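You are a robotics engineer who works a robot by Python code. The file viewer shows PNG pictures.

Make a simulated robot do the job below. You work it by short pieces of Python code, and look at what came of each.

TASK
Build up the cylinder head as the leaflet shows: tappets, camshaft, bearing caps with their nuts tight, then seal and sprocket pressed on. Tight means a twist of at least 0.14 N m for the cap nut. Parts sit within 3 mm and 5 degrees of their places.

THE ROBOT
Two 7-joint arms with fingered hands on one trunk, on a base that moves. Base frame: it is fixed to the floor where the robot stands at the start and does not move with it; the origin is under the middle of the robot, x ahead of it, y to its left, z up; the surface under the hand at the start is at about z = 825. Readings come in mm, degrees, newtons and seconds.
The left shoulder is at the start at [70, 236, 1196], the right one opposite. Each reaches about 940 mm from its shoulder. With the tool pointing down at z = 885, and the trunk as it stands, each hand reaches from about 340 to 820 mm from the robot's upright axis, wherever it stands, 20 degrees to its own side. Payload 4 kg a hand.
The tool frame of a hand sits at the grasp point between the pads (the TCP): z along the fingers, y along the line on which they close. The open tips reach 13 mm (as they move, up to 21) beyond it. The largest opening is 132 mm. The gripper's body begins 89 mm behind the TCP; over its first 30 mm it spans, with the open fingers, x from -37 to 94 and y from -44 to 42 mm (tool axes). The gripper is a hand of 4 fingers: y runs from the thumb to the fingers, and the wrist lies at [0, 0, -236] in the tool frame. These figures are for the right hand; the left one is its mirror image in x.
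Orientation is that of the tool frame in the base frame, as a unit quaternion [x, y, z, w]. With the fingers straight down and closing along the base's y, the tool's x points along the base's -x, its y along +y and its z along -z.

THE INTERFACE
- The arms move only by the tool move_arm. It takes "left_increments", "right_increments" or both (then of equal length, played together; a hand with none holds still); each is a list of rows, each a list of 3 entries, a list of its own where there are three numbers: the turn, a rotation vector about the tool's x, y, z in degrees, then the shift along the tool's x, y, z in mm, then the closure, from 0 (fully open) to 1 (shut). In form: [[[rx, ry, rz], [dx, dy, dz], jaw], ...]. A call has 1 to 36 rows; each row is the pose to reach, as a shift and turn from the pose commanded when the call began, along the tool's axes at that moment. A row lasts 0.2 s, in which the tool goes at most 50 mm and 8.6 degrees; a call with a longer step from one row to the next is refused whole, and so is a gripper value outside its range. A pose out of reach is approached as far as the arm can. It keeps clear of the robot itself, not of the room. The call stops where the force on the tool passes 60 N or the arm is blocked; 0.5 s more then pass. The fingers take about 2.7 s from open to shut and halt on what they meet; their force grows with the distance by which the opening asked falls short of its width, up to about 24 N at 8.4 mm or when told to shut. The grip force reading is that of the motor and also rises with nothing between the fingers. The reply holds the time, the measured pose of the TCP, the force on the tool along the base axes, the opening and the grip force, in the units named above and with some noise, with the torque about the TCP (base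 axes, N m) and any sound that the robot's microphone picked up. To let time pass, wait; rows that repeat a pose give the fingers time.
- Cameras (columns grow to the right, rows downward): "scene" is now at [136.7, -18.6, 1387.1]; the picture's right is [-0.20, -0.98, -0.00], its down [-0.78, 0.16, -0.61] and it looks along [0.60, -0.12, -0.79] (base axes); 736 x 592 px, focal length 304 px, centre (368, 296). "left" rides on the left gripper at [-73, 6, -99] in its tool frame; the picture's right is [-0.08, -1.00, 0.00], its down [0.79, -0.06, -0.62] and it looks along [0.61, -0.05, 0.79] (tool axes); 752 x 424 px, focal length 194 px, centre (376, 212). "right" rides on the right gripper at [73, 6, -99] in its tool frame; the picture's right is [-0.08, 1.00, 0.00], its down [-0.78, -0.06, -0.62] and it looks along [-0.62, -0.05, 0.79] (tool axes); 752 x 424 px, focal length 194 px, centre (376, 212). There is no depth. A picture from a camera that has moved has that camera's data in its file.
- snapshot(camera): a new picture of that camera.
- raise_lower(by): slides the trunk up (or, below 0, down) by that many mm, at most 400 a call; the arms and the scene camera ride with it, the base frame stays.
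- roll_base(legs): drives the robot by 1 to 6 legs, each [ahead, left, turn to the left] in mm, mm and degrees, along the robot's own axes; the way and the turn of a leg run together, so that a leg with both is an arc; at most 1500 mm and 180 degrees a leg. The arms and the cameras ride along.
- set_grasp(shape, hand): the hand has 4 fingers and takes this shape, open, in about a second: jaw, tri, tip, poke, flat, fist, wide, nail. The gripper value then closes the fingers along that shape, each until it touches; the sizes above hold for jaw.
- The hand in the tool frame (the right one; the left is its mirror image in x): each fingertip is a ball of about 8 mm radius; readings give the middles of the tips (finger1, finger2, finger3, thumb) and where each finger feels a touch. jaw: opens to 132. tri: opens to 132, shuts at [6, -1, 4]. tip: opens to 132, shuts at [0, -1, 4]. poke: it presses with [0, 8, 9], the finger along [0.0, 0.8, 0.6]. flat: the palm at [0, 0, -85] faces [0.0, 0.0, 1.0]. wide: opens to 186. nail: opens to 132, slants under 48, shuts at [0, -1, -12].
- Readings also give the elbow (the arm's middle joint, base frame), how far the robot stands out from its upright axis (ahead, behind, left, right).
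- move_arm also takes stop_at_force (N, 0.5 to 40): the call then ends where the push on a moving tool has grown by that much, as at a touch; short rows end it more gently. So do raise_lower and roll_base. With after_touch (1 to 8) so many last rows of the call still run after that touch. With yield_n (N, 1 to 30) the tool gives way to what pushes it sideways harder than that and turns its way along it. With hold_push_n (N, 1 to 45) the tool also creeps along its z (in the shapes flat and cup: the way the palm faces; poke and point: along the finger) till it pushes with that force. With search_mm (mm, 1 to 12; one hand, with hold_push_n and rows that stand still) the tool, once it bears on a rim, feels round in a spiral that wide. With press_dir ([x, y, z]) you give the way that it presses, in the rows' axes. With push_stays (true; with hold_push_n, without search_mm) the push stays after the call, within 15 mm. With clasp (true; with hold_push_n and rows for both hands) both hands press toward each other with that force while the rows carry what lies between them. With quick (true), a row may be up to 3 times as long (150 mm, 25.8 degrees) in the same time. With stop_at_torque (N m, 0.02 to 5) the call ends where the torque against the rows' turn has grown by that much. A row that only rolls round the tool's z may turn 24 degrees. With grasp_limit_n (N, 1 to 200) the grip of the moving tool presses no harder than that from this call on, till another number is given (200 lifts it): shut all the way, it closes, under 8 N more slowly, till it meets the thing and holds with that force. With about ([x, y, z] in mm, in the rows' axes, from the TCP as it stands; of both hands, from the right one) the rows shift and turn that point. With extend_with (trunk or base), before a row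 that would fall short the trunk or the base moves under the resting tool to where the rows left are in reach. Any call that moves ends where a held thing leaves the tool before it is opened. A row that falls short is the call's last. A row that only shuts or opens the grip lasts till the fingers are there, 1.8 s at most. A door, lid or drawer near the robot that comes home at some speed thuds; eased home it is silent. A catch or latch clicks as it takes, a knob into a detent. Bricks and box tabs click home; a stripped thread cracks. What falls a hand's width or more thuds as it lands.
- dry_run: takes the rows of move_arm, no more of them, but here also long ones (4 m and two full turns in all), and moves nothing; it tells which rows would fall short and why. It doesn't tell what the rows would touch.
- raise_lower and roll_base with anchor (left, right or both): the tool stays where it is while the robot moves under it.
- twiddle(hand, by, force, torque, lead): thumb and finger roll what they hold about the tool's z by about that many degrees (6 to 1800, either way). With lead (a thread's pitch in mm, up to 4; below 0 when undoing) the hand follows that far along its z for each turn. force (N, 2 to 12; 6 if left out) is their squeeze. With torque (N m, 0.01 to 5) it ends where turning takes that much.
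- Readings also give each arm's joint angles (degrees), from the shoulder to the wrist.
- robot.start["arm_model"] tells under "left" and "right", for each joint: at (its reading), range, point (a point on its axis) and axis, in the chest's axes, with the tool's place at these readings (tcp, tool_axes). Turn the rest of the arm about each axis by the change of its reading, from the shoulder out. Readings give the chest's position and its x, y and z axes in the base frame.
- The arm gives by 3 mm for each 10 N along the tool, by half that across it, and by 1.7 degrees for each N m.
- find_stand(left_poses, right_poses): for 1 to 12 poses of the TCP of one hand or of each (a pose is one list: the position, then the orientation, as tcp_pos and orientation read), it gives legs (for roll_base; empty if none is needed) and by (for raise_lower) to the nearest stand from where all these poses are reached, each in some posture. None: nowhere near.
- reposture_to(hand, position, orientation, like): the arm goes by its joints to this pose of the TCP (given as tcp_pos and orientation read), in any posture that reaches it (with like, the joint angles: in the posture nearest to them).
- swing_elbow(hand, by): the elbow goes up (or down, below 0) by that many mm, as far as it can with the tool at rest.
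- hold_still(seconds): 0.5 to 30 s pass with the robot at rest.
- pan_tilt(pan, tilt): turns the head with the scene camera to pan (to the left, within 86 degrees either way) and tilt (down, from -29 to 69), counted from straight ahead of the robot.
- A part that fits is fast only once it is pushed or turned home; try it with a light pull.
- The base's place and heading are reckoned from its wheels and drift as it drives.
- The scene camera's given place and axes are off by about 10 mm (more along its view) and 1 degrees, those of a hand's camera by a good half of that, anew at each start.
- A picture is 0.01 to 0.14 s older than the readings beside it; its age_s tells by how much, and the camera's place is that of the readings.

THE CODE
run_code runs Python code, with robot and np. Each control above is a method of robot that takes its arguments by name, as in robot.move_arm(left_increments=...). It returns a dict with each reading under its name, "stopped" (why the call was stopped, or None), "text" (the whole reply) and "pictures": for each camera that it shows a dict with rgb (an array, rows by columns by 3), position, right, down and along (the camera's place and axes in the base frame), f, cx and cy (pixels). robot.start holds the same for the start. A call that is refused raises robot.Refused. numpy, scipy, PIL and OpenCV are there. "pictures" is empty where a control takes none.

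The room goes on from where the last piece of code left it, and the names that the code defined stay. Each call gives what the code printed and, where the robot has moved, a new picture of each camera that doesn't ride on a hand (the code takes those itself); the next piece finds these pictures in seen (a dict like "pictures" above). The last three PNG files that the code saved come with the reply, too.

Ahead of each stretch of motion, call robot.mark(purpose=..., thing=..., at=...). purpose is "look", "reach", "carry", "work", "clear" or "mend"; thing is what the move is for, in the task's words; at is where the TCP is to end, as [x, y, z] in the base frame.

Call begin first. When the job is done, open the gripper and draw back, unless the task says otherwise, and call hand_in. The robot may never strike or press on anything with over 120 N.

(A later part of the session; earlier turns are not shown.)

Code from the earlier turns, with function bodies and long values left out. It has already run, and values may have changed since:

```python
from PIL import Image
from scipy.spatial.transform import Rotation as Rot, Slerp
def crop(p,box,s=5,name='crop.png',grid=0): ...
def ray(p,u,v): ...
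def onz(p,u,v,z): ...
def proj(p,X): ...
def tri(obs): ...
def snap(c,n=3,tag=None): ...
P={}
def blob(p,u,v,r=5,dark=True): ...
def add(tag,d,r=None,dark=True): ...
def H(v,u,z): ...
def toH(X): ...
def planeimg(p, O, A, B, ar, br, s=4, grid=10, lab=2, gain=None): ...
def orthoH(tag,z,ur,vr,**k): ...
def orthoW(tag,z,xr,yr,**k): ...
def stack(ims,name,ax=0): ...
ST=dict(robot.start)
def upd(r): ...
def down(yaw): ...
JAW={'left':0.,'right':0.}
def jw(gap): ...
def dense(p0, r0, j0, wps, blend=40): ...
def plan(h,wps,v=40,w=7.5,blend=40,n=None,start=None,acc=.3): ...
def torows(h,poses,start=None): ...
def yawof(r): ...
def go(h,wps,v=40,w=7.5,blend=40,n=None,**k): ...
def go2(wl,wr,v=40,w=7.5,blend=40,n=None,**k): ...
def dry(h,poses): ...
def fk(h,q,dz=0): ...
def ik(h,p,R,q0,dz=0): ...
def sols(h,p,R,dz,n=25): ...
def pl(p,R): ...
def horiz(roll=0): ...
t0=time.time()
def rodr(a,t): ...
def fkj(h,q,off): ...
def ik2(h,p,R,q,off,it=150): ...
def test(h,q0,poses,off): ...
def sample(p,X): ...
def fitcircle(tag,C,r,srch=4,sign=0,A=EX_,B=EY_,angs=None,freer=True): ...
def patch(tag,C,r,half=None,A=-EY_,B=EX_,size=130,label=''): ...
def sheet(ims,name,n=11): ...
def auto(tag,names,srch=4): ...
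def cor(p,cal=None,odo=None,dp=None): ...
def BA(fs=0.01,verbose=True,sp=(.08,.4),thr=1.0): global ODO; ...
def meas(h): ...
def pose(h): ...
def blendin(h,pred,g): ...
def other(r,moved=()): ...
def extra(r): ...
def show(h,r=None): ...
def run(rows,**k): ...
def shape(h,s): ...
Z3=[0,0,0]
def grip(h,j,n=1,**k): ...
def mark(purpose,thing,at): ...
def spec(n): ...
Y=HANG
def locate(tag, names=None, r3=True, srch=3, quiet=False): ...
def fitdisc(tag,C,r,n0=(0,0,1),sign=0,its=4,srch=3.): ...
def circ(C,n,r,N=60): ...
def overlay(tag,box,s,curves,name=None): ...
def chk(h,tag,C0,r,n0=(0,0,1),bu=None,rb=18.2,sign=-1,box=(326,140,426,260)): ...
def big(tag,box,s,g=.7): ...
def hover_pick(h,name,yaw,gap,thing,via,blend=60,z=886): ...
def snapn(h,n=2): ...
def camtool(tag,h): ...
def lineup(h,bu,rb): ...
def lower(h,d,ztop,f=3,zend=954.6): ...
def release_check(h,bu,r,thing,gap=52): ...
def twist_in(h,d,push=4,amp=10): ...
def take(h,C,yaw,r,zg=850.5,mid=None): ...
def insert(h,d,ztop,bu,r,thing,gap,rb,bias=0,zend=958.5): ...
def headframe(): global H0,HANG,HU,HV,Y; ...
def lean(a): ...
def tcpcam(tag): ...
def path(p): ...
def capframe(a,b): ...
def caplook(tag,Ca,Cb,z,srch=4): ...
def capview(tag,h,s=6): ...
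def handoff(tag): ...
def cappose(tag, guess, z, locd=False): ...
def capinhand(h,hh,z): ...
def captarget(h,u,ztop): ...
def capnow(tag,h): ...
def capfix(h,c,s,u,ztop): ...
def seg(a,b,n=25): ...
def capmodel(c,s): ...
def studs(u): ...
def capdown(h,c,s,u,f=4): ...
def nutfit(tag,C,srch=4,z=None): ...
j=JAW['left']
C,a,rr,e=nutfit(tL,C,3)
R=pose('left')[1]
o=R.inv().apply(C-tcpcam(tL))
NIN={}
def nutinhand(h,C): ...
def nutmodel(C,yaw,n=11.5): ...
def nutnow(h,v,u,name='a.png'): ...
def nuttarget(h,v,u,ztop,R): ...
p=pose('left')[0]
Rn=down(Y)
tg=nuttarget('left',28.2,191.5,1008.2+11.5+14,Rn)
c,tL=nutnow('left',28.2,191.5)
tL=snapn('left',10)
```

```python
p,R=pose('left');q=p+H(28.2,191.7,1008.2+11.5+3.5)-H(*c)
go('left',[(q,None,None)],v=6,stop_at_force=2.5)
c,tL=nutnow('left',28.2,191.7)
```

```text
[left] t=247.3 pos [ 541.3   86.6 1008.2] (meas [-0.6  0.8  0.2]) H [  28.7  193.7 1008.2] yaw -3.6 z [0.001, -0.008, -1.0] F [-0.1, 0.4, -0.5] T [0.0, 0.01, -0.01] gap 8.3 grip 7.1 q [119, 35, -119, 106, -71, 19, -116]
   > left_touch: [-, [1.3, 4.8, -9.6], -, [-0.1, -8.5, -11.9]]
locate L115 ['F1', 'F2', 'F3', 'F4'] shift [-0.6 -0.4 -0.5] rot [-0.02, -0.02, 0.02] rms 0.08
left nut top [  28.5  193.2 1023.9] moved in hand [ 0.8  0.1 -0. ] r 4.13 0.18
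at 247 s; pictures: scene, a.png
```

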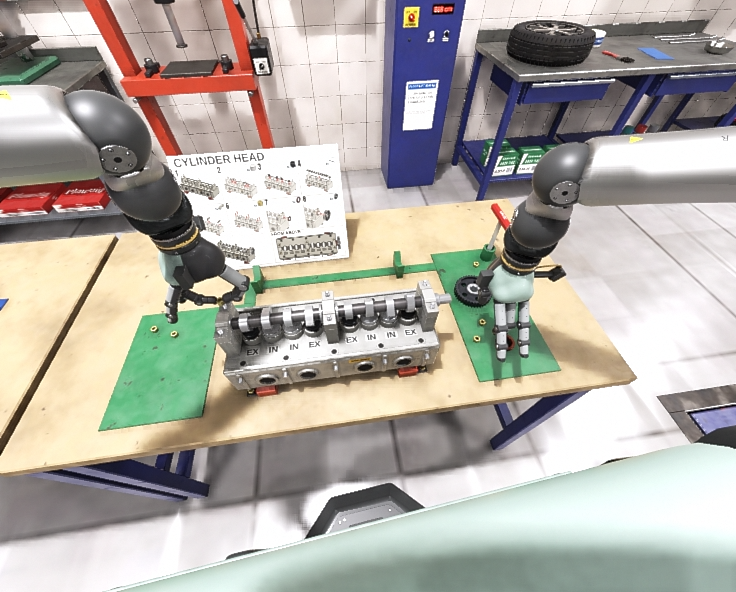

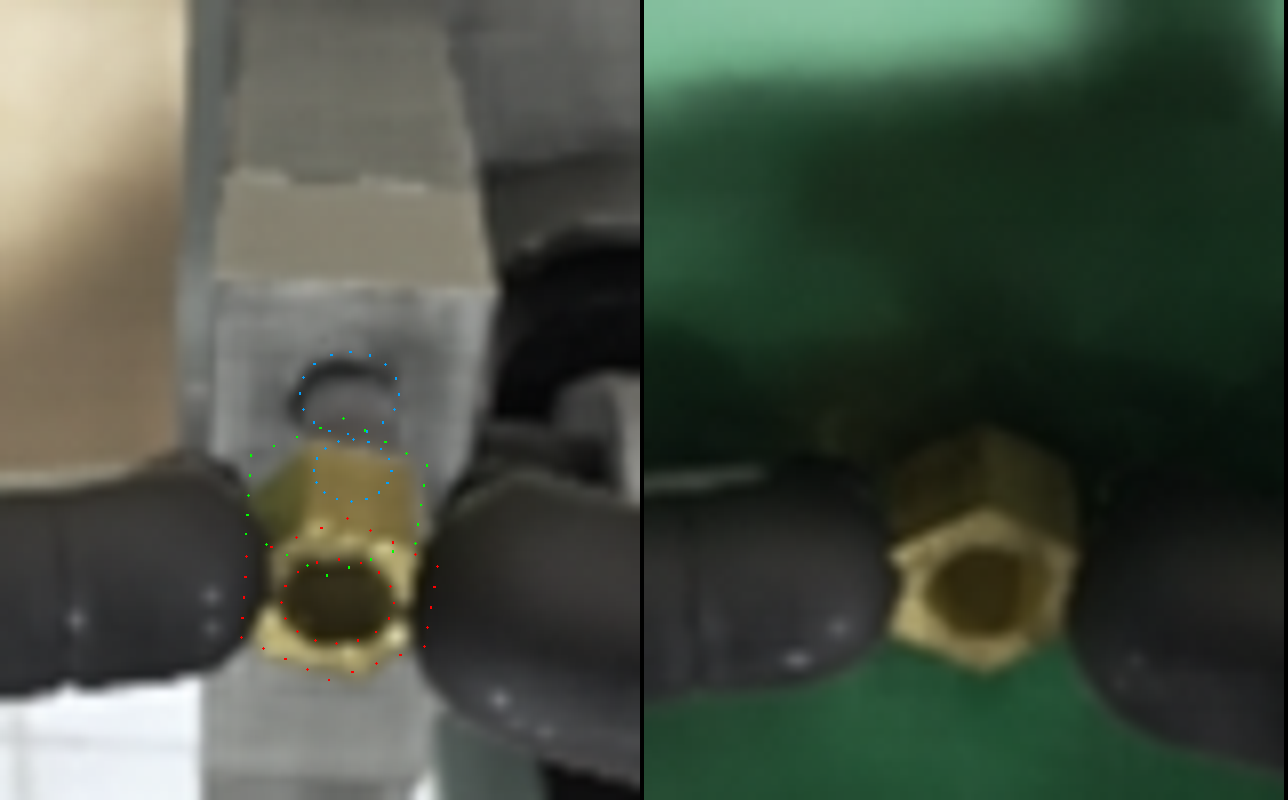

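```python
p,R=pose('left');q=p-1.4*HU-.2*HV
go('left',[(q-[0,0,1],None,None),(q-[0,0,13],None,None)],v=2.5,blend=.5,stop_at_force=2.2)
c,tL=nutnow('left',28.2,191.7);print(ST['left_fingertips'])
```

```text
[left] t=249.3 pos [ 542.1   86.6 1000.2] (meas [0. 0. 0.]) H [  29.6  193.7 1000.2] yaw -3.7 z [0.004, -0.01, -1.0] F [0.0, 0.2, 0.4] T [0.01, -0.03, 0.01] gap 8.6 grip 6.7 q [119, 35, -121, 106, -70, 19, -115]
   > left_touch: [-, [1.0, 4.7, -7.9], -, [-0.5, -7.9, -10.2]]
   > stopped in row 7 (left hand): the force on the tool changed by as much as was asked; the commanded pose now lies on the row's line, as far along as the tool got
   STOPPED stopped in row 7 (left hand): the force on the tool changed by as much as was asked; the commanded pose now lies on the row's line, as far along as the tool got
locate L116 ['F1', 'F2', 'F3', 'F4'] shift [-0.5 -0.7 -0. ] rot [-0.03, 0.03, 0.04] rms 0.08
left nut top [  29.5  191.7 1016.7] moved in hand [ 0.9  0.3 -0. ] r 4.04 0.15
[[-23.4, 78.7, 3.5], [0.5, 10.8, -11.0], [23.1, 82.1, 3.6], [-0.5, -15.7, -13.5]]
at 249 s; pictures: scene, a.png
```

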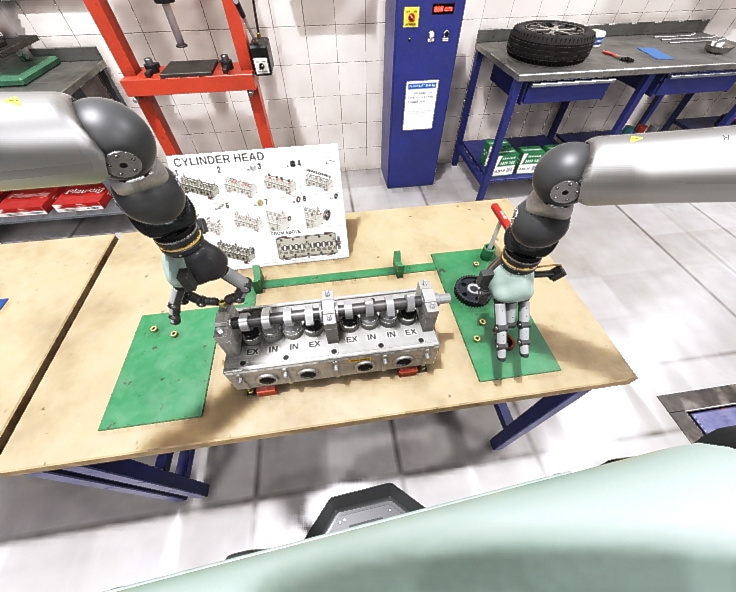

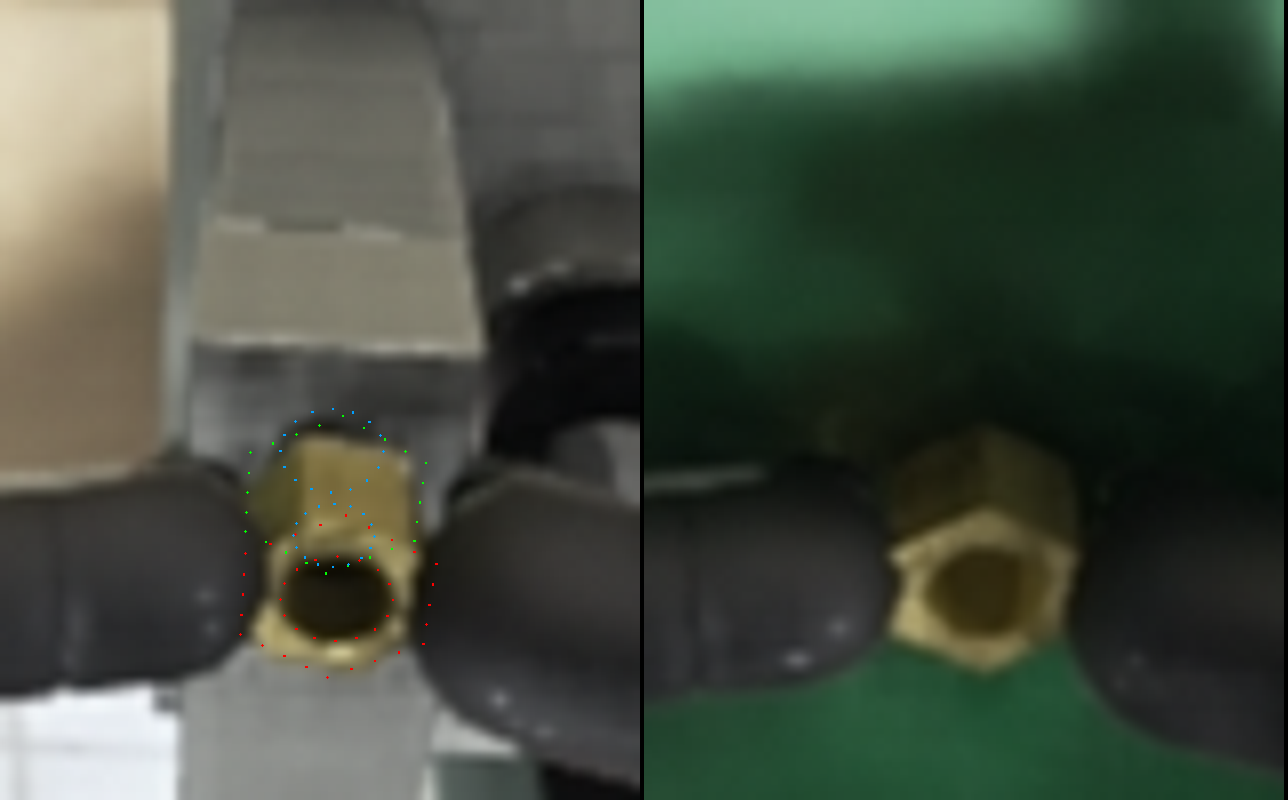

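```python
mark('work','cap nut',pose('left')[0]-[0,0,7])
r=robot.twiddle(hand='left',by=360,force=6,torque=0.2,lead=1.25)
other(r,moved=['left']);show('left');JAW['left']=jw(ST['left_finger_gap']);print(ST['left_fingertips'])
def nutz(h,v,u,z0,name='a.png'):
    tag=snapn(h,4);locate(tag,quiet=True);c=cor(P[tag]);o=c['position']
    best=None
    for z in np.arange(z0-4,z0+4.1,2):
        C,rr,e,m=fitcircle(tag,H(v,u,z),3.9,1.5,1)
        if best is None or m/(e+.1)>best[0]:best=(m/(e+.1),C,rr,e)
    _,C,rr,e=best;d=C-o;w=H(v,u,0)-o;w[2]=0;w/=np.linalg.norm(w);k=((H(v,u,0)-o)@w)/(d@w);X=o+k*d
    print('nut top',toH(X),round(rr,2),round(e,2),'tcp',toH(tcpcam(tag)))
    box=(336,150,416,250) if h=='left' else (340,140,420,240)
    overlay(tag,box,8,[circ(X,(0,0,1),3.9,16),circ(H(v,u,997.6),(0,0,1),7.5,24)],name);return X[2],tag
z,tL=nutz('left',28.2,191.7,1015)
```

```text
> left_mean force: [0.09, -0.12, 0.55]
   > right_mean force: [-0.03, 0.18, -0.04]
   > fingers rolled: 360.0
   > strokes: 3
[left] t=275.8 pos [ 540.8   85.6 1001.1] (meas [0. 0. 0.]) H [  28.3  192.6 1001.1] yaw -4.4 z [0.01, -0.01, -1.0] F [0.1, 0.0, -0.5] T [0.0, -0.03, -0.02] gap 16.0 grip 0.0 q [107, 38, -103, 105, -84, 12, -119]
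[[-22.7, 102.5, -11.9], [-0.2, 15.9, -11.9], [24.0, 101.3, -10.0], [0.3, -18.4, -11.9]]
nut top [  28.2  191.6 1013.5] 4.01 0.1 tcp [  28.1  192.7 1001.9]
at 276 s; pictures: scene, a.png
```

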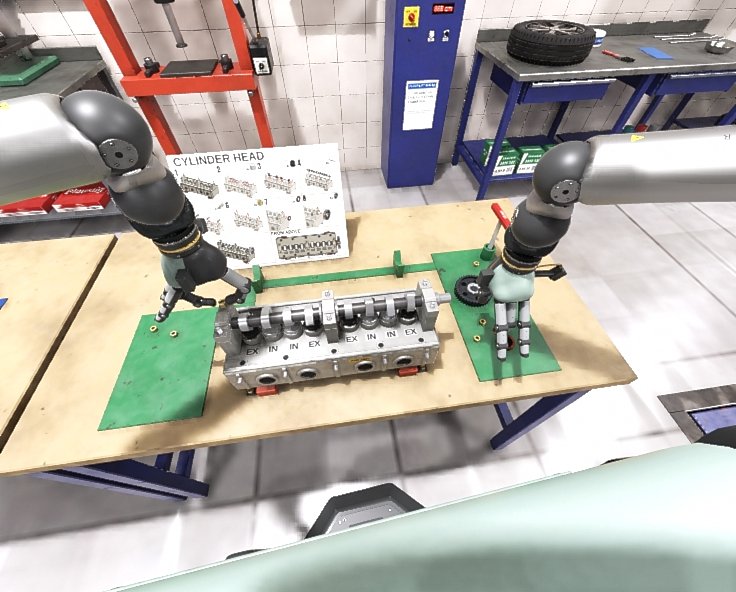

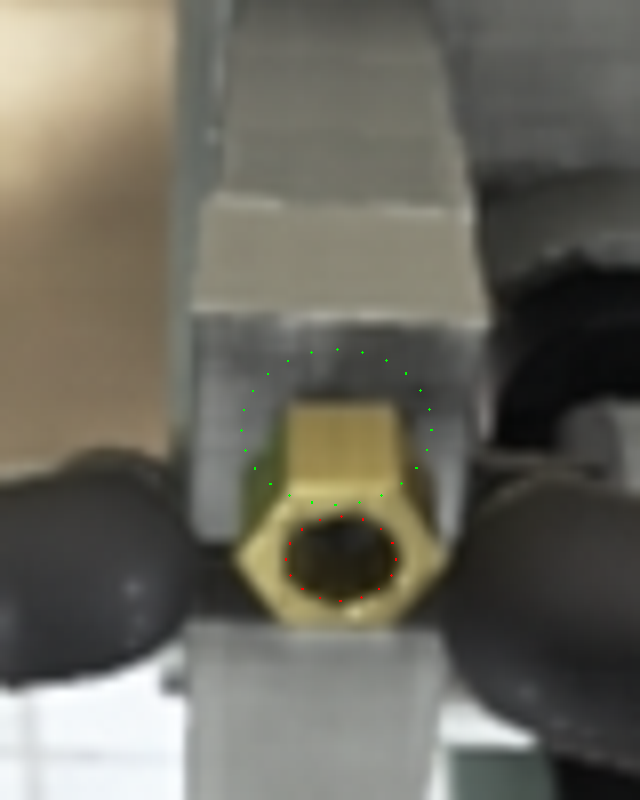

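```python
def strokes(h,n,pre=(0,0,0),d=(0,0,0),lead=1.25,amp=62,gap=22,limit=9,first_open=True,**k):
    # pre: turn (about tool z) to the start of a stroke; d: shift in tool axes
    jo=jw(gap);a0=pre[2];d=np.array(d,float);rows=[]
    if first_open: rows.append([Z3,Z3,jo])
    m=int(np.ceil(abs(a0)/22))
    for i in range(m): rows.append([[0,0,a0*(i+1)/m],Z3,jo])
    if np.any(d): rows.append([[0,0,a0],d.tolist(),jo])
    for s in range(n):
        if s:
            for f in(2/3,1/3,0): rows.append([[0,0,a0+amp*f],d.tolist(),jo])
        rows.append([[0,0,a0],d.tolist(),1.])
        for f in(1/3,2/3,1): rows.append([[0,0,a0+amp*f],d.tolist(),1.])
        rows.append([[0,0,a0+amp],d.tolist(),jo])
    return run({h:rows},grasp_limit_n=limit,**k)
p,R=pose('left')
r=strokes('left',4,pre=(0,0,-31),d=(0,0,3.6),stop_at_torque=0.12)
z,tL=nutz('left',28.2,191.7,1012.5);print(ST['left_fingertips'])
```

```text
[left] t=291.7 pos [540.9  85.5 996.6] (meas [0. 0. 0.]) H [ 28.4 192.6 996.6] yaw -35.5 z [0.005, -0.012, -1.0] F [0.2, 0.9, -0.5] T [-0.02, 0.0, -0.04] gap 22.6 grip 0.0 q [120, 34, -123, 107, -68, 19, -146]
nut top [  28.1  191.5 1012.5] 4.28 0.12 tcp [ 27.9 192.6 998.8]
[[-22.7, 102.5, -11.9], [-0.6, 18.7, -11.4], [23.0, 100.0, -8.5], [0.1, -21.6, -12.8]]
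at 292 s; pictures: scene, a.png
```

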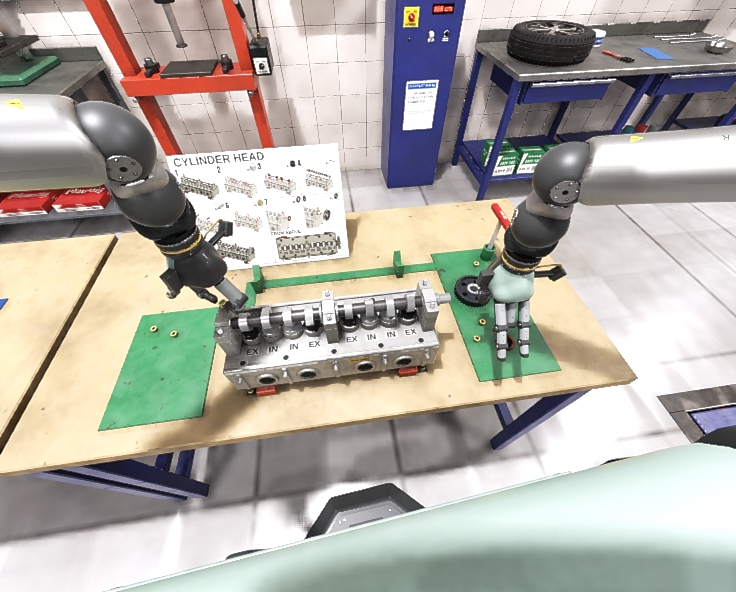

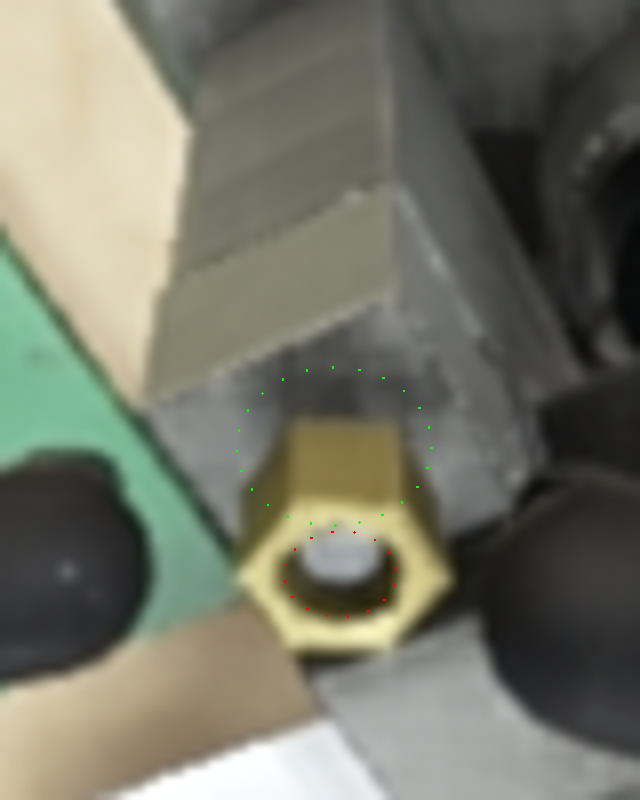

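```python
def spin(h,n,back=62,amp=62,d=(0,0,0),gap=21,limit=9,**k):
    # the hand stands open, `back` degrees past the start of a stroke
    jo=jw(gap);d=list(map(float,d));rows=[];a0=-back;t0=ST['time']
    if np.any(d): rows.append([Z3,d,jo])
    cur=0.
    for s in range(n):
        m=int(np.ceil(abs(cur-a0)/23.5))
        for i in range(m): rows.append([[0,0,cur+(a0-cur)*(i+1)/m],d,jo])
        for a,j in((1.5,1.),(3,1.),(3+(amp-5)/3,1.),(3+(amp-5)*2/3,1.),(amp-2,1.),(amp,jo)): rows.append([[0,0,a0+a],d,j])
        cur=a0+amp
    r=run({h:rows[:36]},grasp_limit_n=limit,**k);print('   took',round(ST['time']-t0,1),'s for',len(rows),'rows');return r
r=spin('left',4,stop_at_torque=0.12)
z,tL=nutz('left',28.2,191.7,1011.5);print(ST['left_fingertips'])
```

```text
[left] t=299.4 pos [540.9  86.8 997.9] (meas [0. 0. 0.]) H [ 28.4 193.9 997.9] yaw -35.5 z [0.007, -0.004, -1.0] F [0.8, 1.3, 0.3] T [0.0, 0.0, -0.02] gap 12.1 grip 0.0 q [120, 34, -123, 107, -68, 19, -146]
   > left_touch: [-, [-2.4, 6.5, -11.3], -, -]
   took 7.7 s for 36 rows
nut top [  28.2  191.6 1011.7] 4.28 0.1 tcp [ 27.7 192.4 998.1]
[[-22.5, 93.2, -5.7], [0.1, 13.2, -11.5], [23.2, 93.3, -4.3], [0.1, -16.9, -13.1]]
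at 300 s; pictures: scene, a.png
```

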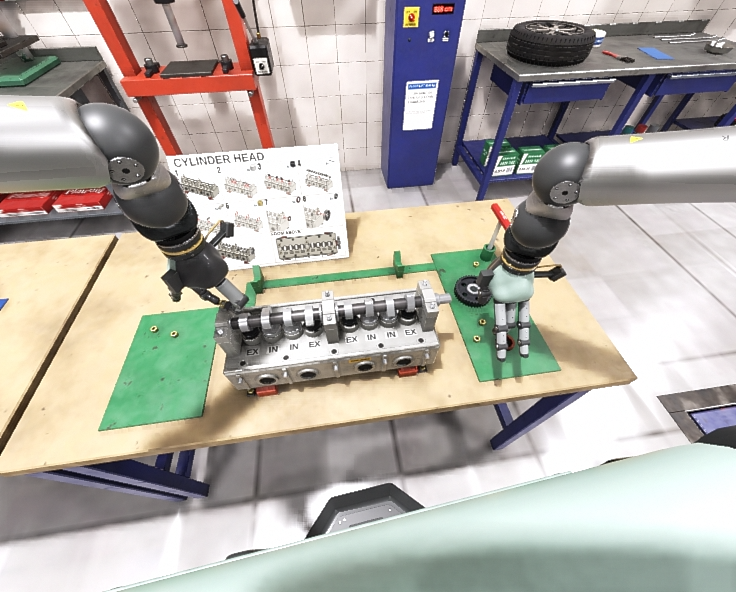

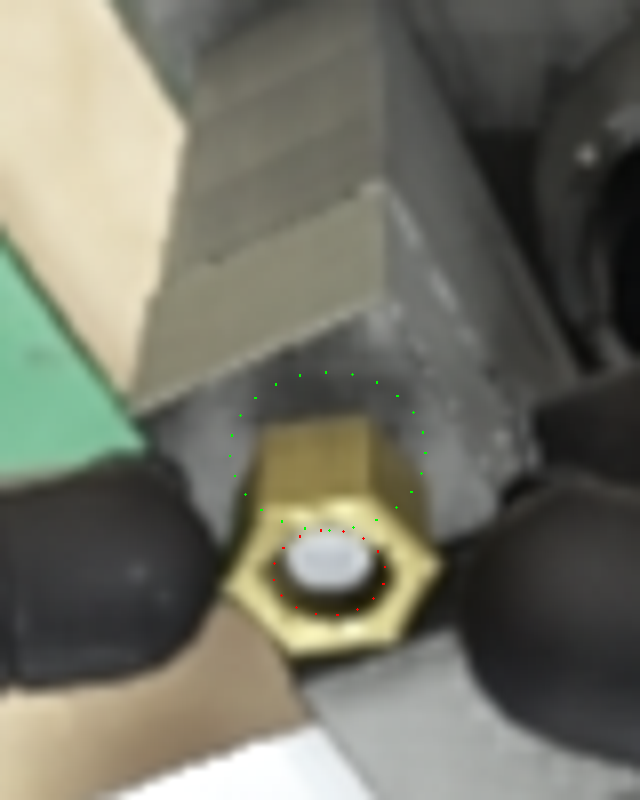

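```python
import inspect
print(NIN, JAW)
print({h:(toH(pose(h)[0])) for h in ('left','right')})
```

```text
{'left': {'t': array([ -0.7,  -1.2, -15. ]), 'tag': 'L112'}} {'left': 0.8409090909090909, 'right': 0.5454545454545454}
{'left': array([ 28.4, 193.9, 997.9]), 'right': array([ -22.6, -328.5,  934. ])}
at 300 s; pictures: none, as the robot has not moved
```

```python
z,tag=nutz('left',28.2,191.7,1011.7)
print(ST['text'][:1800])
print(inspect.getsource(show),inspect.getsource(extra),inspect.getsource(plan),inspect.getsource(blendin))
```

```text
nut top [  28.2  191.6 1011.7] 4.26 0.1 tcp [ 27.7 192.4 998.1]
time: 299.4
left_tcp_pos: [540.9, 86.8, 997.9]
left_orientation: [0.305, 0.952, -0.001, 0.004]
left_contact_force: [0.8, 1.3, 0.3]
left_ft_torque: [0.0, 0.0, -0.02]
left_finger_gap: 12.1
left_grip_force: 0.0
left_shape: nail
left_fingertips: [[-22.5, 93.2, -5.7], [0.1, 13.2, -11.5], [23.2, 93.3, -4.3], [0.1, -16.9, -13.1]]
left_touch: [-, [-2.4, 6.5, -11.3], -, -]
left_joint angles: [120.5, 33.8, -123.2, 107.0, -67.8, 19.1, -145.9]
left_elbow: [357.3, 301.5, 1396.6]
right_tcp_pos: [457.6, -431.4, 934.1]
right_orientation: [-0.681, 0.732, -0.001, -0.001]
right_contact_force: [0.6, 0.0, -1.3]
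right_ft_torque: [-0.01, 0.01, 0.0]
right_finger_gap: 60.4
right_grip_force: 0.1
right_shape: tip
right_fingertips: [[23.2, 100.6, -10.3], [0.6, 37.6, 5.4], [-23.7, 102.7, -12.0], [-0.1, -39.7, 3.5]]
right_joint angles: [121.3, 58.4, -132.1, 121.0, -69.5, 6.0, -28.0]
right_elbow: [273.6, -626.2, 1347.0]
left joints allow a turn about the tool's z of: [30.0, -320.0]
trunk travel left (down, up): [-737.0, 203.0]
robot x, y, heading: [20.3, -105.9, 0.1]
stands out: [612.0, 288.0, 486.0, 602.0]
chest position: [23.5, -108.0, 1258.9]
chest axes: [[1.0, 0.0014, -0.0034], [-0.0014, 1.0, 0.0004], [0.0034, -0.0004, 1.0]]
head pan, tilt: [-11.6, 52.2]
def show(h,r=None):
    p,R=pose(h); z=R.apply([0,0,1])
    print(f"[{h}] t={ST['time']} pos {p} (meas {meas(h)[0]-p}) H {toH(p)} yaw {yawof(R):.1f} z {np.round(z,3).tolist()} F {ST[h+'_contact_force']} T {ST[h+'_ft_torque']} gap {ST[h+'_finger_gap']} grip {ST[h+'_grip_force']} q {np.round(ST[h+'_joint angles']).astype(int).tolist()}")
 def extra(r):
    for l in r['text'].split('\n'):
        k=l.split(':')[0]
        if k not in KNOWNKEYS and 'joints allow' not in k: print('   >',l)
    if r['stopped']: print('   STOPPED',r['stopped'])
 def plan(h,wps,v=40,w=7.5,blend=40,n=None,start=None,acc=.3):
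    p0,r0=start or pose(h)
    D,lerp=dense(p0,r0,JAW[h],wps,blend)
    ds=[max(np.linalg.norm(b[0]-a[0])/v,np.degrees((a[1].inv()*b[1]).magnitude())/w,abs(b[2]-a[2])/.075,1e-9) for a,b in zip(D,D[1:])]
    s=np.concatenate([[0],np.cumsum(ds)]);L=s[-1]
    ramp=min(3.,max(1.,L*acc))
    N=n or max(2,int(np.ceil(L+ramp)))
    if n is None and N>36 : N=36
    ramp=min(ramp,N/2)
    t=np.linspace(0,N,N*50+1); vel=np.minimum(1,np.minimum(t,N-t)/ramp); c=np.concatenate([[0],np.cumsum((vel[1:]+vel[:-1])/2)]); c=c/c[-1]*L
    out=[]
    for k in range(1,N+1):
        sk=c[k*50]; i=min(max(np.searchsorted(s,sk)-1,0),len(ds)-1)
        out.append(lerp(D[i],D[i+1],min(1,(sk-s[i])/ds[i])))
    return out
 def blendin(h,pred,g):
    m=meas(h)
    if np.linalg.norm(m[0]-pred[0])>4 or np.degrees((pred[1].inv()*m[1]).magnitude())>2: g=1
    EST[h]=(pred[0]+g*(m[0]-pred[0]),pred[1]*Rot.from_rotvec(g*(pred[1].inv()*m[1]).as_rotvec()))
at 300 s; pictures: a.png
```

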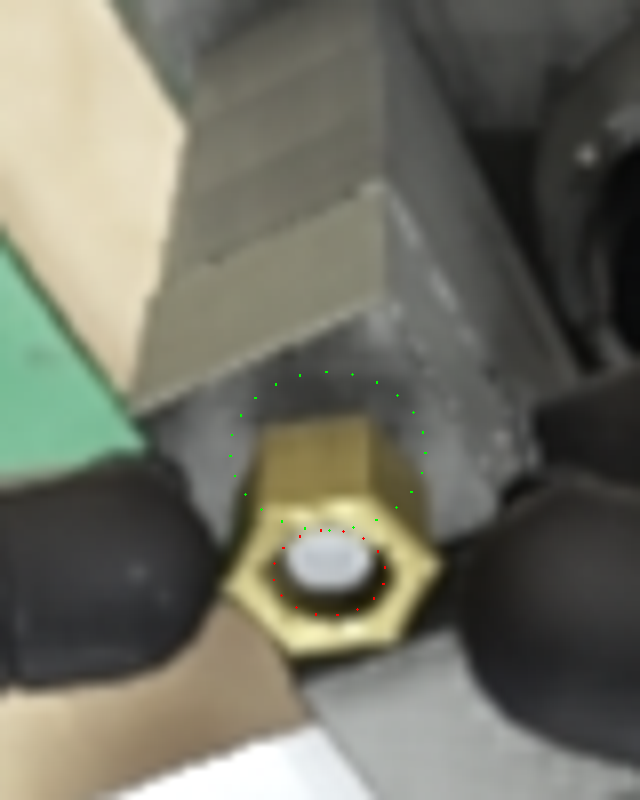

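```python
r=robot.snapshot(camera='left');print(r['text'][:900]);print([k for k in r])
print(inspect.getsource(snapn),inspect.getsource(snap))
```

```text
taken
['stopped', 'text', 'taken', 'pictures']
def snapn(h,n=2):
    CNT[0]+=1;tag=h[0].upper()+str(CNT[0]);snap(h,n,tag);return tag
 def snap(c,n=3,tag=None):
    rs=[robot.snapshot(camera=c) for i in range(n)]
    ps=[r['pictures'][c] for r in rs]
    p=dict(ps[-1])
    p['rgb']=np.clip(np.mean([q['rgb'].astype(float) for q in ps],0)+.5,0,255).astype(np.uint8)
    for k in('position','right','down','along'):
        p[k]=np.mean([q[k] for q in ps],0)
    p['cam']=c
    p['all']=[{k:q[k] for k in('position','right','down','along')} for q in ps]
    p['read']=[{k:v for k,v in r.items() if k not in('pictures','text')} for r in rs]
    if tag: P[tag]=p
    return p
at 300 s; pictures: none, as the robot has not moved
```

```python
def spinrows(n,back=62,amp=62,d=(0,0,0),gap=21,lead=.21):
    jo=jw(gap);d=np.array(d,float);rows=[];a0=-back;cur=0.
    for s in range(n):
        m=3
        for i in range(m):
            dd=(d*(i+1)/m if s==0 else d)+[0,0,lead*s]
            rows.append([[0,0,cur+(a0-cur)*(i+1)/m],dd.tolist(),jo])
        for a,j in((1.5,1.),(3,1.),(3+(amp-5)/3,1.),(3+(amp-5)*2/3,1.),(amp-2,1.),(amp,jo)):
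            rows.append([[0,0,a0+a],(d+[0,0,lead*(s+a/amp)]).tolist(),j])
        cur=a0+amp
    return rows
mark('work','cap nut',H(28.2,191.7,996))
r=run({'left':spinrows(4,d=(0,0,.8))},grasp_limit_n=9,stop_at_torque=.12)
z,tag=nutz('left',28.2,191.7,1011)
if not r['stopped']:
    r=run({'left':spinrows(4,d=(0,0,.2))},grasp_limit_n=9,stop_at_torque=.12)
    z,tag=nutz('left',28.2,191.7,1010)
print(ST['left_fingertips'],ST['left_touch'])
```

```text
[left] t=307.3 pos [539.7  86.4 996.2] (meas [0. 0. 0.]) H [ 27.2 193.4 996.2] yaw -35.6 z [0.008, -0.009, -1.0] F [-0.4, 0.6, 0.0] T [0.0, -0.01, -0.04] gap 12.0 grip 0.1 q [120, 34, -123, 107, -68, 19, -146]
   > left_touch: [-, [-1.1, 6.1, -11.0], -, -]
nut top [  28.1  191.5 1010.9] 4.26 0.11 tcp [ 27.4 192.2 996.8]
[left] t=315.2 pos [540.3  85.3 995.3] (meas [0. 0. 0.]) H [ 27.8 192.3 995.3] yaw -35.5 z [0.004, -0.008, -1.0] F [-0.2, -0.2, 0.5] T [0.02, 0.0, 0.0] gap 14.8 grip 0.0 q [120, 34, -122, 107, -68, 19, -146]
   > left_touch: [-, [-1.7, 7.2, -11.8], -, -]
nut top [  28.1  191.5 1010.7] 4.29 0.09 tcp [ 27.5 191.7 996.4]
[[-23.7, 97.4, -6.6], [-0.4, 14.2, -12.5], [23.0, 93.2, -3.8], [0.1, -16.9, -13.1]] [None, [-1.7, 7.2, -11.8], None, None]
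at 315 s; pictures: scene, a.png
```

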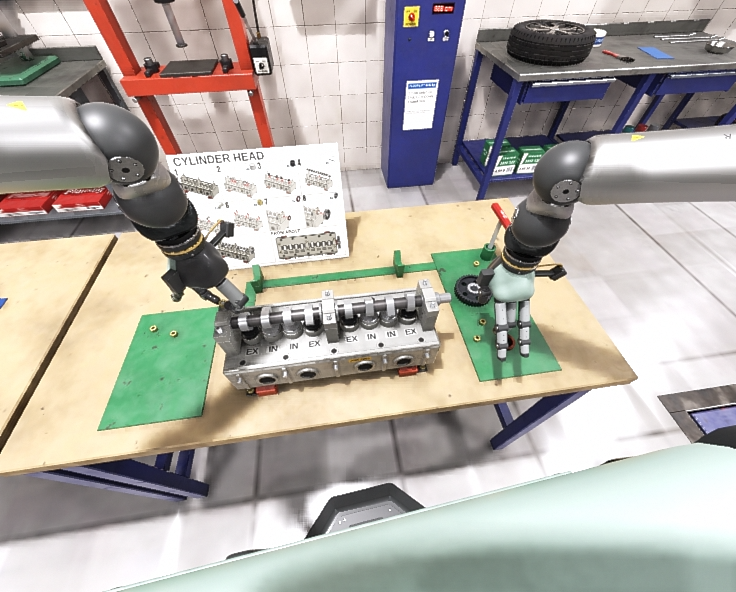

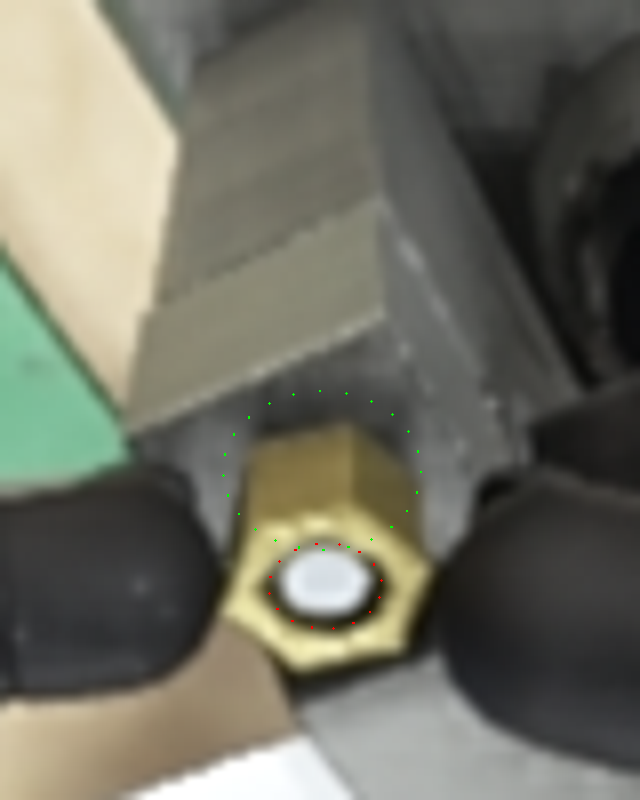

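```python
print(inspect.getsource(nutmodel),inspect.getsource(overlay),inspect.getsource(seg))
tag=snapn('left',8);locate(tag)
C,a,rr,e=nutfit(tag,H(28.1,191.5,1010.7),2,z=1010.7);print(toH(C),a,rr,e)
th=np.radians(a+30+60*np.arange(7));Vt=C+7.5*np.stack([np.cos(th),np.sin(th),0*th],1)
top=np.concatenate([seg(Vt[i],Vt[i+1],4) for i in range(6)])
bot=top-[0,0,11.5]
bot2=top.copy();bot2[:,2]=997.6
cap=np.concatenate([seg(H(17,191.5-11,997.6),H(39,191.5-11,997.6)),seg(H(17,191.5+11,997.6),H(39,191.5+11,997.6)),seg(H(17,191.5-11,997.6),H(17,191.5+11,997.6)),seg(H(39,191.5-11,997.6),H(39,191.5+11,997.6))])
im=overlay(tag,(346,175,406,245),14,[np.concatenate([top,bot]),bot2,cap],'a.png')
```

```text
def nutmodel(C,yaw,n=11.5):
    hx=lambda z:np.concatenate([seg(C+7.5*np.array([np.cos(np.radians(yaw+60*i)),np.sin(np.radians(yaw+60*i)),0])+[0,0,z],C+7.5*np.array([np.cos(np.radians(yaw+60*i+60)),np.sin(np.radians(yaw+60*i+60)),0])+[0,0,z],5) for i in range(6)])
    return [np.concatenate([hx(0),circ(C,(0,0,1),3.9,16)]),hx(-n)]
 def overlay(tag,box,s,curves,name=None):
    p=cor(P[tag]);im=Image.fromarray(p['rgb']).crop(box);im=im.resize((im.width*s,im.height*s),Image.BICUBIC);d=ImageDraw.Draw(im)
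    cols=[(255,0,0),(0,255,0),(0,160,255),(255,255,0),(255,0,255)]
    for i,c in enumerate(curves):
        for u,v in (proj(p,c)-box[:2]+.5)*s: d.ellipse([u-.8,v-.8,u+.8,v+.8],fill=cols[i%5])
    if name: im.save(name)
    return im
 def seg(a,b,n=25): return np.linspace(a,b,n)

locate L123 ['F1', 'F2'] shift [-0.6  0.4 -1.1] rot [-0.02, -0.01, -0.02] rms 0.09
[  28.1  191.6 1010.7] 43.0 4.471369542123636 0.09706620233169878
at 315 s; pictures: a.png
```

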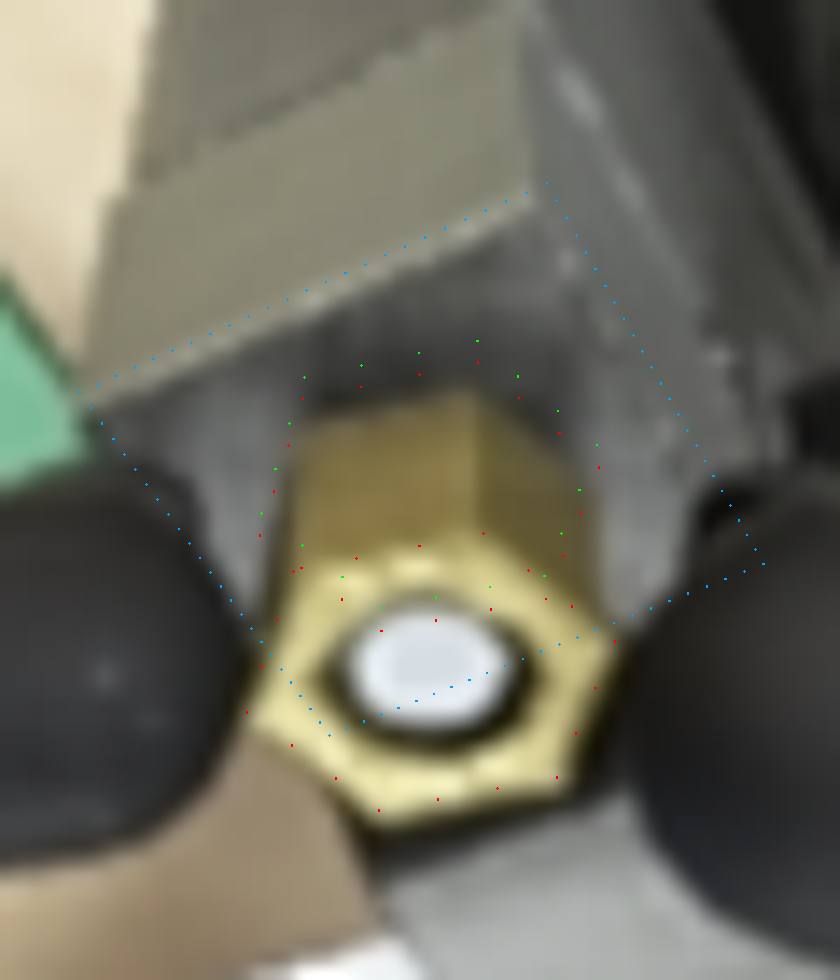

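```python
jo=jw(24);rows=[[Z3,Z3,jo]]+[[[0,0,-62*i/3],Z3,jo] for i in(1,2,3)]+[[[0,0,-62],Z3,1.]]+[[[0,0,-62+62*i/3],Z3,1.] for i in(1,2,3)]
r=run({'left':rows},grasp_limit_n=14,stop_at_torque=.15)
print(ST['left_fingertips'],ST['left_touch'])
z,tag=nutz('left',28.2,191.7,1010.5)
C,a,rr,e=nutfit(tag,H(28.1,191.5,z),2,z=z);print(a)
```

```text
[left] t=319.0 pos [543.4  84.1 994.5] (meas [0. 0. 0.]) H [ 31.  191.3 994.5] yaw -35.6 z [0.007, -0.004, -1.0] F [2.0, -0.8, -0.4] T [0.09, 0.0, 0.03] gap 8.4 grip 14.0 q [120, 34, -123, 107, -68, 19, -146]
   > left_touch: [-, [-1.4, 5.1, -7.4], -, [1.1, -7.7, -11.7]]
[[-23.1, 80.7, 2.7], [-0.6, 10.7, -11.8], [22.7, 84.4, 0.3], [0.0, -15.2, -12.6]] [None, [-1.4, 5.1, -7.4], None, [1.1, -7.7, -11.7]]
nut top [  28.2  191.6 1010.2] 4.27 0.1 tcp [ 29.6 191.8 995.1]
35.0
at 319 s; pictures: scene, a.png
```

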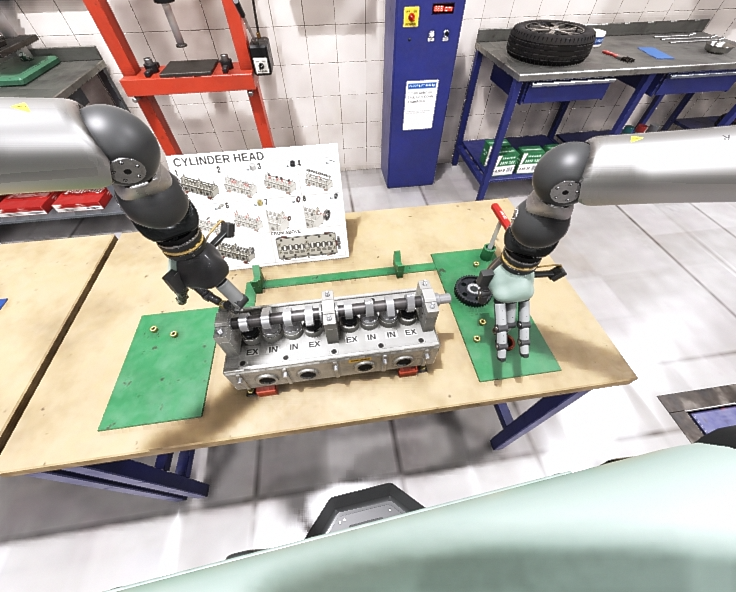

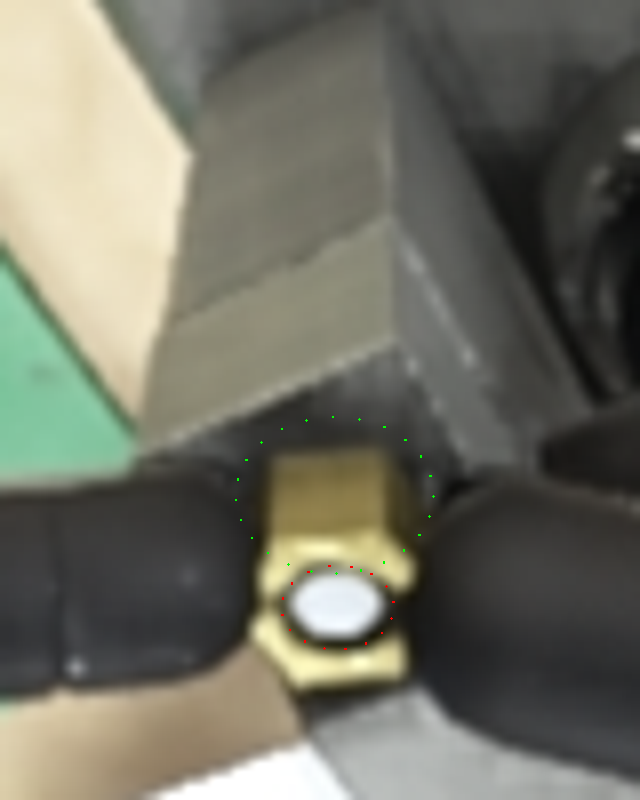

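```python
def srows(n,back=62,amp=62,d=(0,0,0),gap=22,shut=6.5,lead=.21,c=(0,-1.3,0),held=False,end_open=True):
    # hand is `back` deg past a stroke's start; c: nut axis in the tool frame
    jo=jw(gap);jc=jw(shut);d=np.array(d,float);c=np.array(c,float);rows=[];a0=-back;cur=0.
    def row(a,f,z,j):
        R=Rot.from_euler('z',a,degrees=True);rows.append([[0,0,float(a)],(c-R.apply(c)+d*f+[0,0,z]).tolist(),j])
    for s in range(n):
        z=lead*s
        if s or held:
            row(cur+1.2,0 if s==0 else 1,z,jo)
            row(cur-2,0 if s==0 else 1,z,jo);cur-=2
        for i in(1,2,3): row(cur+(a0-cur)*i/3,i/3 if s==0 else 1,z,jo)
        row(a0+1.5,1,z,jc)
        for i in(1,2,3): row(a0+1.5+(amp-1.5)*i/3,1,z+lead*i/3,jc)
        cur=a0+amp
    return rows
def dtool(h,dv,du,dz): return pose(h)[1].inv().apply(HV*dv+HU*du+[0,0,dz])
r=run({'left':srows(4,d=dtool('left',-1.3,0,.8),held=True)},grasp_limit_n=12,stop_at_torque=.12)
print(ST['left_fingertips'],ST['left_touch'])
z,tag=nutz('left',28.2,191.7,1010)
C,a,rr,e=nutfit(tag,H(28.1,191.5,z),2,z=z);print(a)
```

```text
[left] t=326.7 pos [539.6  86.8 995.6] (meas [0. 0. 0.]) H [ 27.1 193.8 995.6] yaw -35.4 z [0.01, -0.007, -1.0] F [-0.8, 0.1, 0.8] T [-0.02, -0.01, 0.04] gap 10.4 grip 11.3 q [120, 34, -122, 107, -68, 18, -146]
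   > left_touch: [-, [-2.7, 6.6, -7.6], -, [0.4, -10.5, -9.8]]
[[-23.1, 89.6, -1.8], [-0.4, 13.3, -11.2], [23.2, 90.5, -1.8], [0.5, -14.0, -13.5]] [None, [-2.7, 6.6, -7.6], None, [0.4, -10.5, -9.8]]
nut top [  28.1  191.6 1010.2] 4.2 0.12 tcp [ 26.1 192.2 995.8]
50.0
at 327 s; pictures: scene, a.png
```

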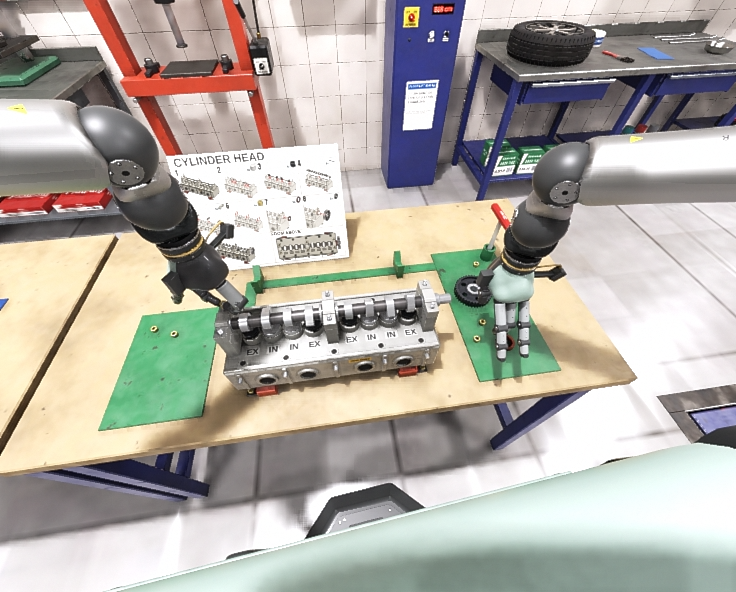

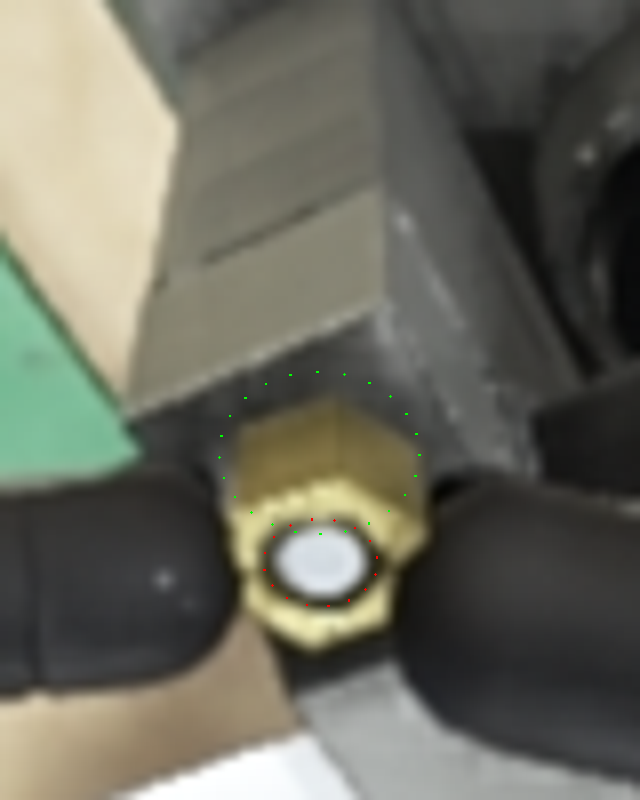

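```python
def nang(h,v,u,z):
    tag=snapn(h,3);locate(tag,quiet=True);C,a,rr,e=nutfit(tag,H(v,u,z),2,z=z);print('   nut angle',a,'tips',ST[h+'_fingertips'][1],ST[h+'_fingertips'][3]);return tag
jo=jw(24);tags=[]
r=run({'left':[[Z3,dtool('left',0,0,0).tolist(),jo]]},grasp_limit_n=12);tags.append(nang('left',28.2,191.7,1010.2))
d=dtool('left',1.2,-.3,0)
r=run({'left':[[[0,0,-62*i/3],(d*i/3).tolist(),jo] for i in(1,2,3)]});tags.append(nang('left',28.2,191.7,1010.2))
r=grip('left',1.);tags.append(nang('left',28.2,191.7,1010.2))
r=run({'left':[[[0,0,62*i/3],Z3,1.] for i in(1,2,3)]},stop_at_torque=.15);tags.append(nang('left',28.2,191.7,1010.2))
stack([Image.fromarray(P[t]['rgb']).crop((326,170,426,260)).resize((500,450),Image.BICUBIC) for t in tags],'a.png',1)
```

```text
[left] t=328.4 pos [539.9  86.1 995.6] (meas [ 0.2 -0.7  0. ]) H [ 27.3 193.1 995.6] yaw -35.3 z [0.008, -0.008, -1.0] F [1.8, 0.0, 3.7] T [0.0, 0.06, 0.02] gap 25.8 grip 0.0 q [120, 34, -122, 107, -68, 18, -146]
   > left_mean force: [0.51, -0.17, 0.81]
   > left_touch: [-, -, -, [6.3, -18.7, -4.8]]
   > right_mean force: [-0.11, 0.16, -0.02]
   nut angle 52.0 tips [-0.6, 20.1, -12.0] [0.0, -23.8, -12.8]
[left] t=329.4 pos [540.4  85.4 994.9] (meas [-0.7 -0.4 -0.7]) H [ 27.9 192.4 994.9] yaw 26.6 z [0.009, -0.006, -1.0] F [-0.6, 0.3, 0.0] T [0.03, 0.0, 0.01] gap 24.7 grip 0.1 q [116, 36, -116, 106, -74, 16, -85]
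   nut angle 51.0 tips [-0.6, 20.1, -12.0] [-0.7, -21.9, -12.3]
[left] t=330.9 pos [540.   85.1 994.5] (meas [-0.3 -0.2 -0.4]) H [ 27.6 192.1 994.5] yaw 26.5 z [0.01, -0.006, -1.0] F [-0.1, 0.5, -0.3] T [0.03, -0.04, 0.0] gap 9.9 grip 11.8 q [116, 36, -116, 106, -74, 16, -85]
   > left_mean force: [0.02, 0.36, -0.19]
   > left_touch: [-, [-0.4, 5.8, -8.4], -, [0.8, -8.9, -12.3]]
   > right_mean force: [0.12, 0.24, -0.01]
   nut angle 45.0 tips [-0.2, 12.0, -9.6] [0.1, -15.9, -12.8]
[left] t=332.0 pos [541.2  84.8 994.8] (meas [0. 0. 0.]) H [ 28.8 191.9 994.8] yaw -35.6 z [0.005, -0.01, -1.0] F [-0.3, -1.2, -0.6] T [0.03, 0.0, -0.01] gap 9.3 grip 12.5 q [119, 34, -122, 107, -68, 19, -146]
   > left_touch: [-, [-2.2, 6.4, -8.0], -, [0.6, -9.0, -11.0]]
   nut angle 40.0 tips [-0.1, 10.6, -11.4] [0.1, -15.9, -12.8]
at 332 s; pictures: scene
```

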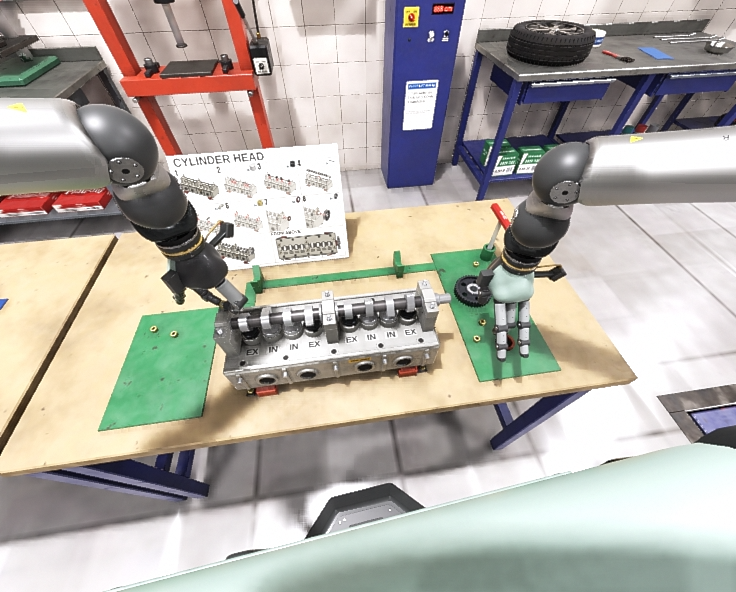

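```python
def halves(n,state,back=62,amp=62,d=(0,0,0),gap=22,lead=.21,c=(0,-1.3,0),jc=None):
    """n half strokes. state 'end' (open, at a stroke's end), 'endheld', or 'start' (gripping at a stroke's start)"""
    jo=jw(gap);jc=jc or jw(4);d=np.array(d,float);c=np.array(c,float);rows=[];cur=0.;z=0.;f=0.
    def row(a,f,z,j):
        R=Rot.from_euler('z',a,degrees=True);rows.append([[0,0,float(a)],(c-R.apply(c)+d*f+[0,0,z]).tolist(),j])
    a0=0 if state=='start' else -back
    if state=='endheld':
        for a in(.7,1.,.5): row(a,0,0,jo)
        state='end'
    for s in range(n):
        if state=='end':
            for i,k in enumerate((.31,.68,.96,1.,.99)): row(cur+(a0-cur)*k,max(f,k),z,jo if i<2 else jc)
            cur=a0;state='start'
        else:
            for i,k in enumerate((.31,.68,.96,1.,.99)): row(a0+amp*k,max(f,k),z+lead*k,jc if i<2 else jo)
            cur=a0+amp;z+=lead;state='end'
        f=1.
    return rows,state
rows,st=halves(6,'endheld',back=70,d=dtool('left',-.3,0,.5))
t0=ST['time'];r=run({'left':rows},grasp_limit_n=14,stop_at_torque=.12);print(ST['time']-t0,len(rows),st)
z,tag=nutz('left',28.2,191.7,1009.5);nang('left',28.2,191.7,z)
```

```text
Traceback (most recent call last):
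  File "code108", line 20, in <module>
    t0=ST['time'];r=run({'left':rows},grasp_limit_n=14,stop_at_torque=.12);print(ST['time']-t0,len(rows),st)
                    ~~~^^^^^^^^^^^^^^^^^^^^^^^^^^^^^^^^^^^^^^^^^^^^^^^^^^^
  File "code18", line 23, in run
    r=upd(robot.move_arm(**{h+'_increments':v for h,v in rows.items()},**k))
          ~~~~~~~~~~~~~~^^^^^^^^^^^^^^^^^^^^^^^^^^^^^^^^^^^^^^^^^^^^^^^^^^^
Refused: row 5 steps farther than a row can; nothing moved
at 332 s; pictures: scene
```

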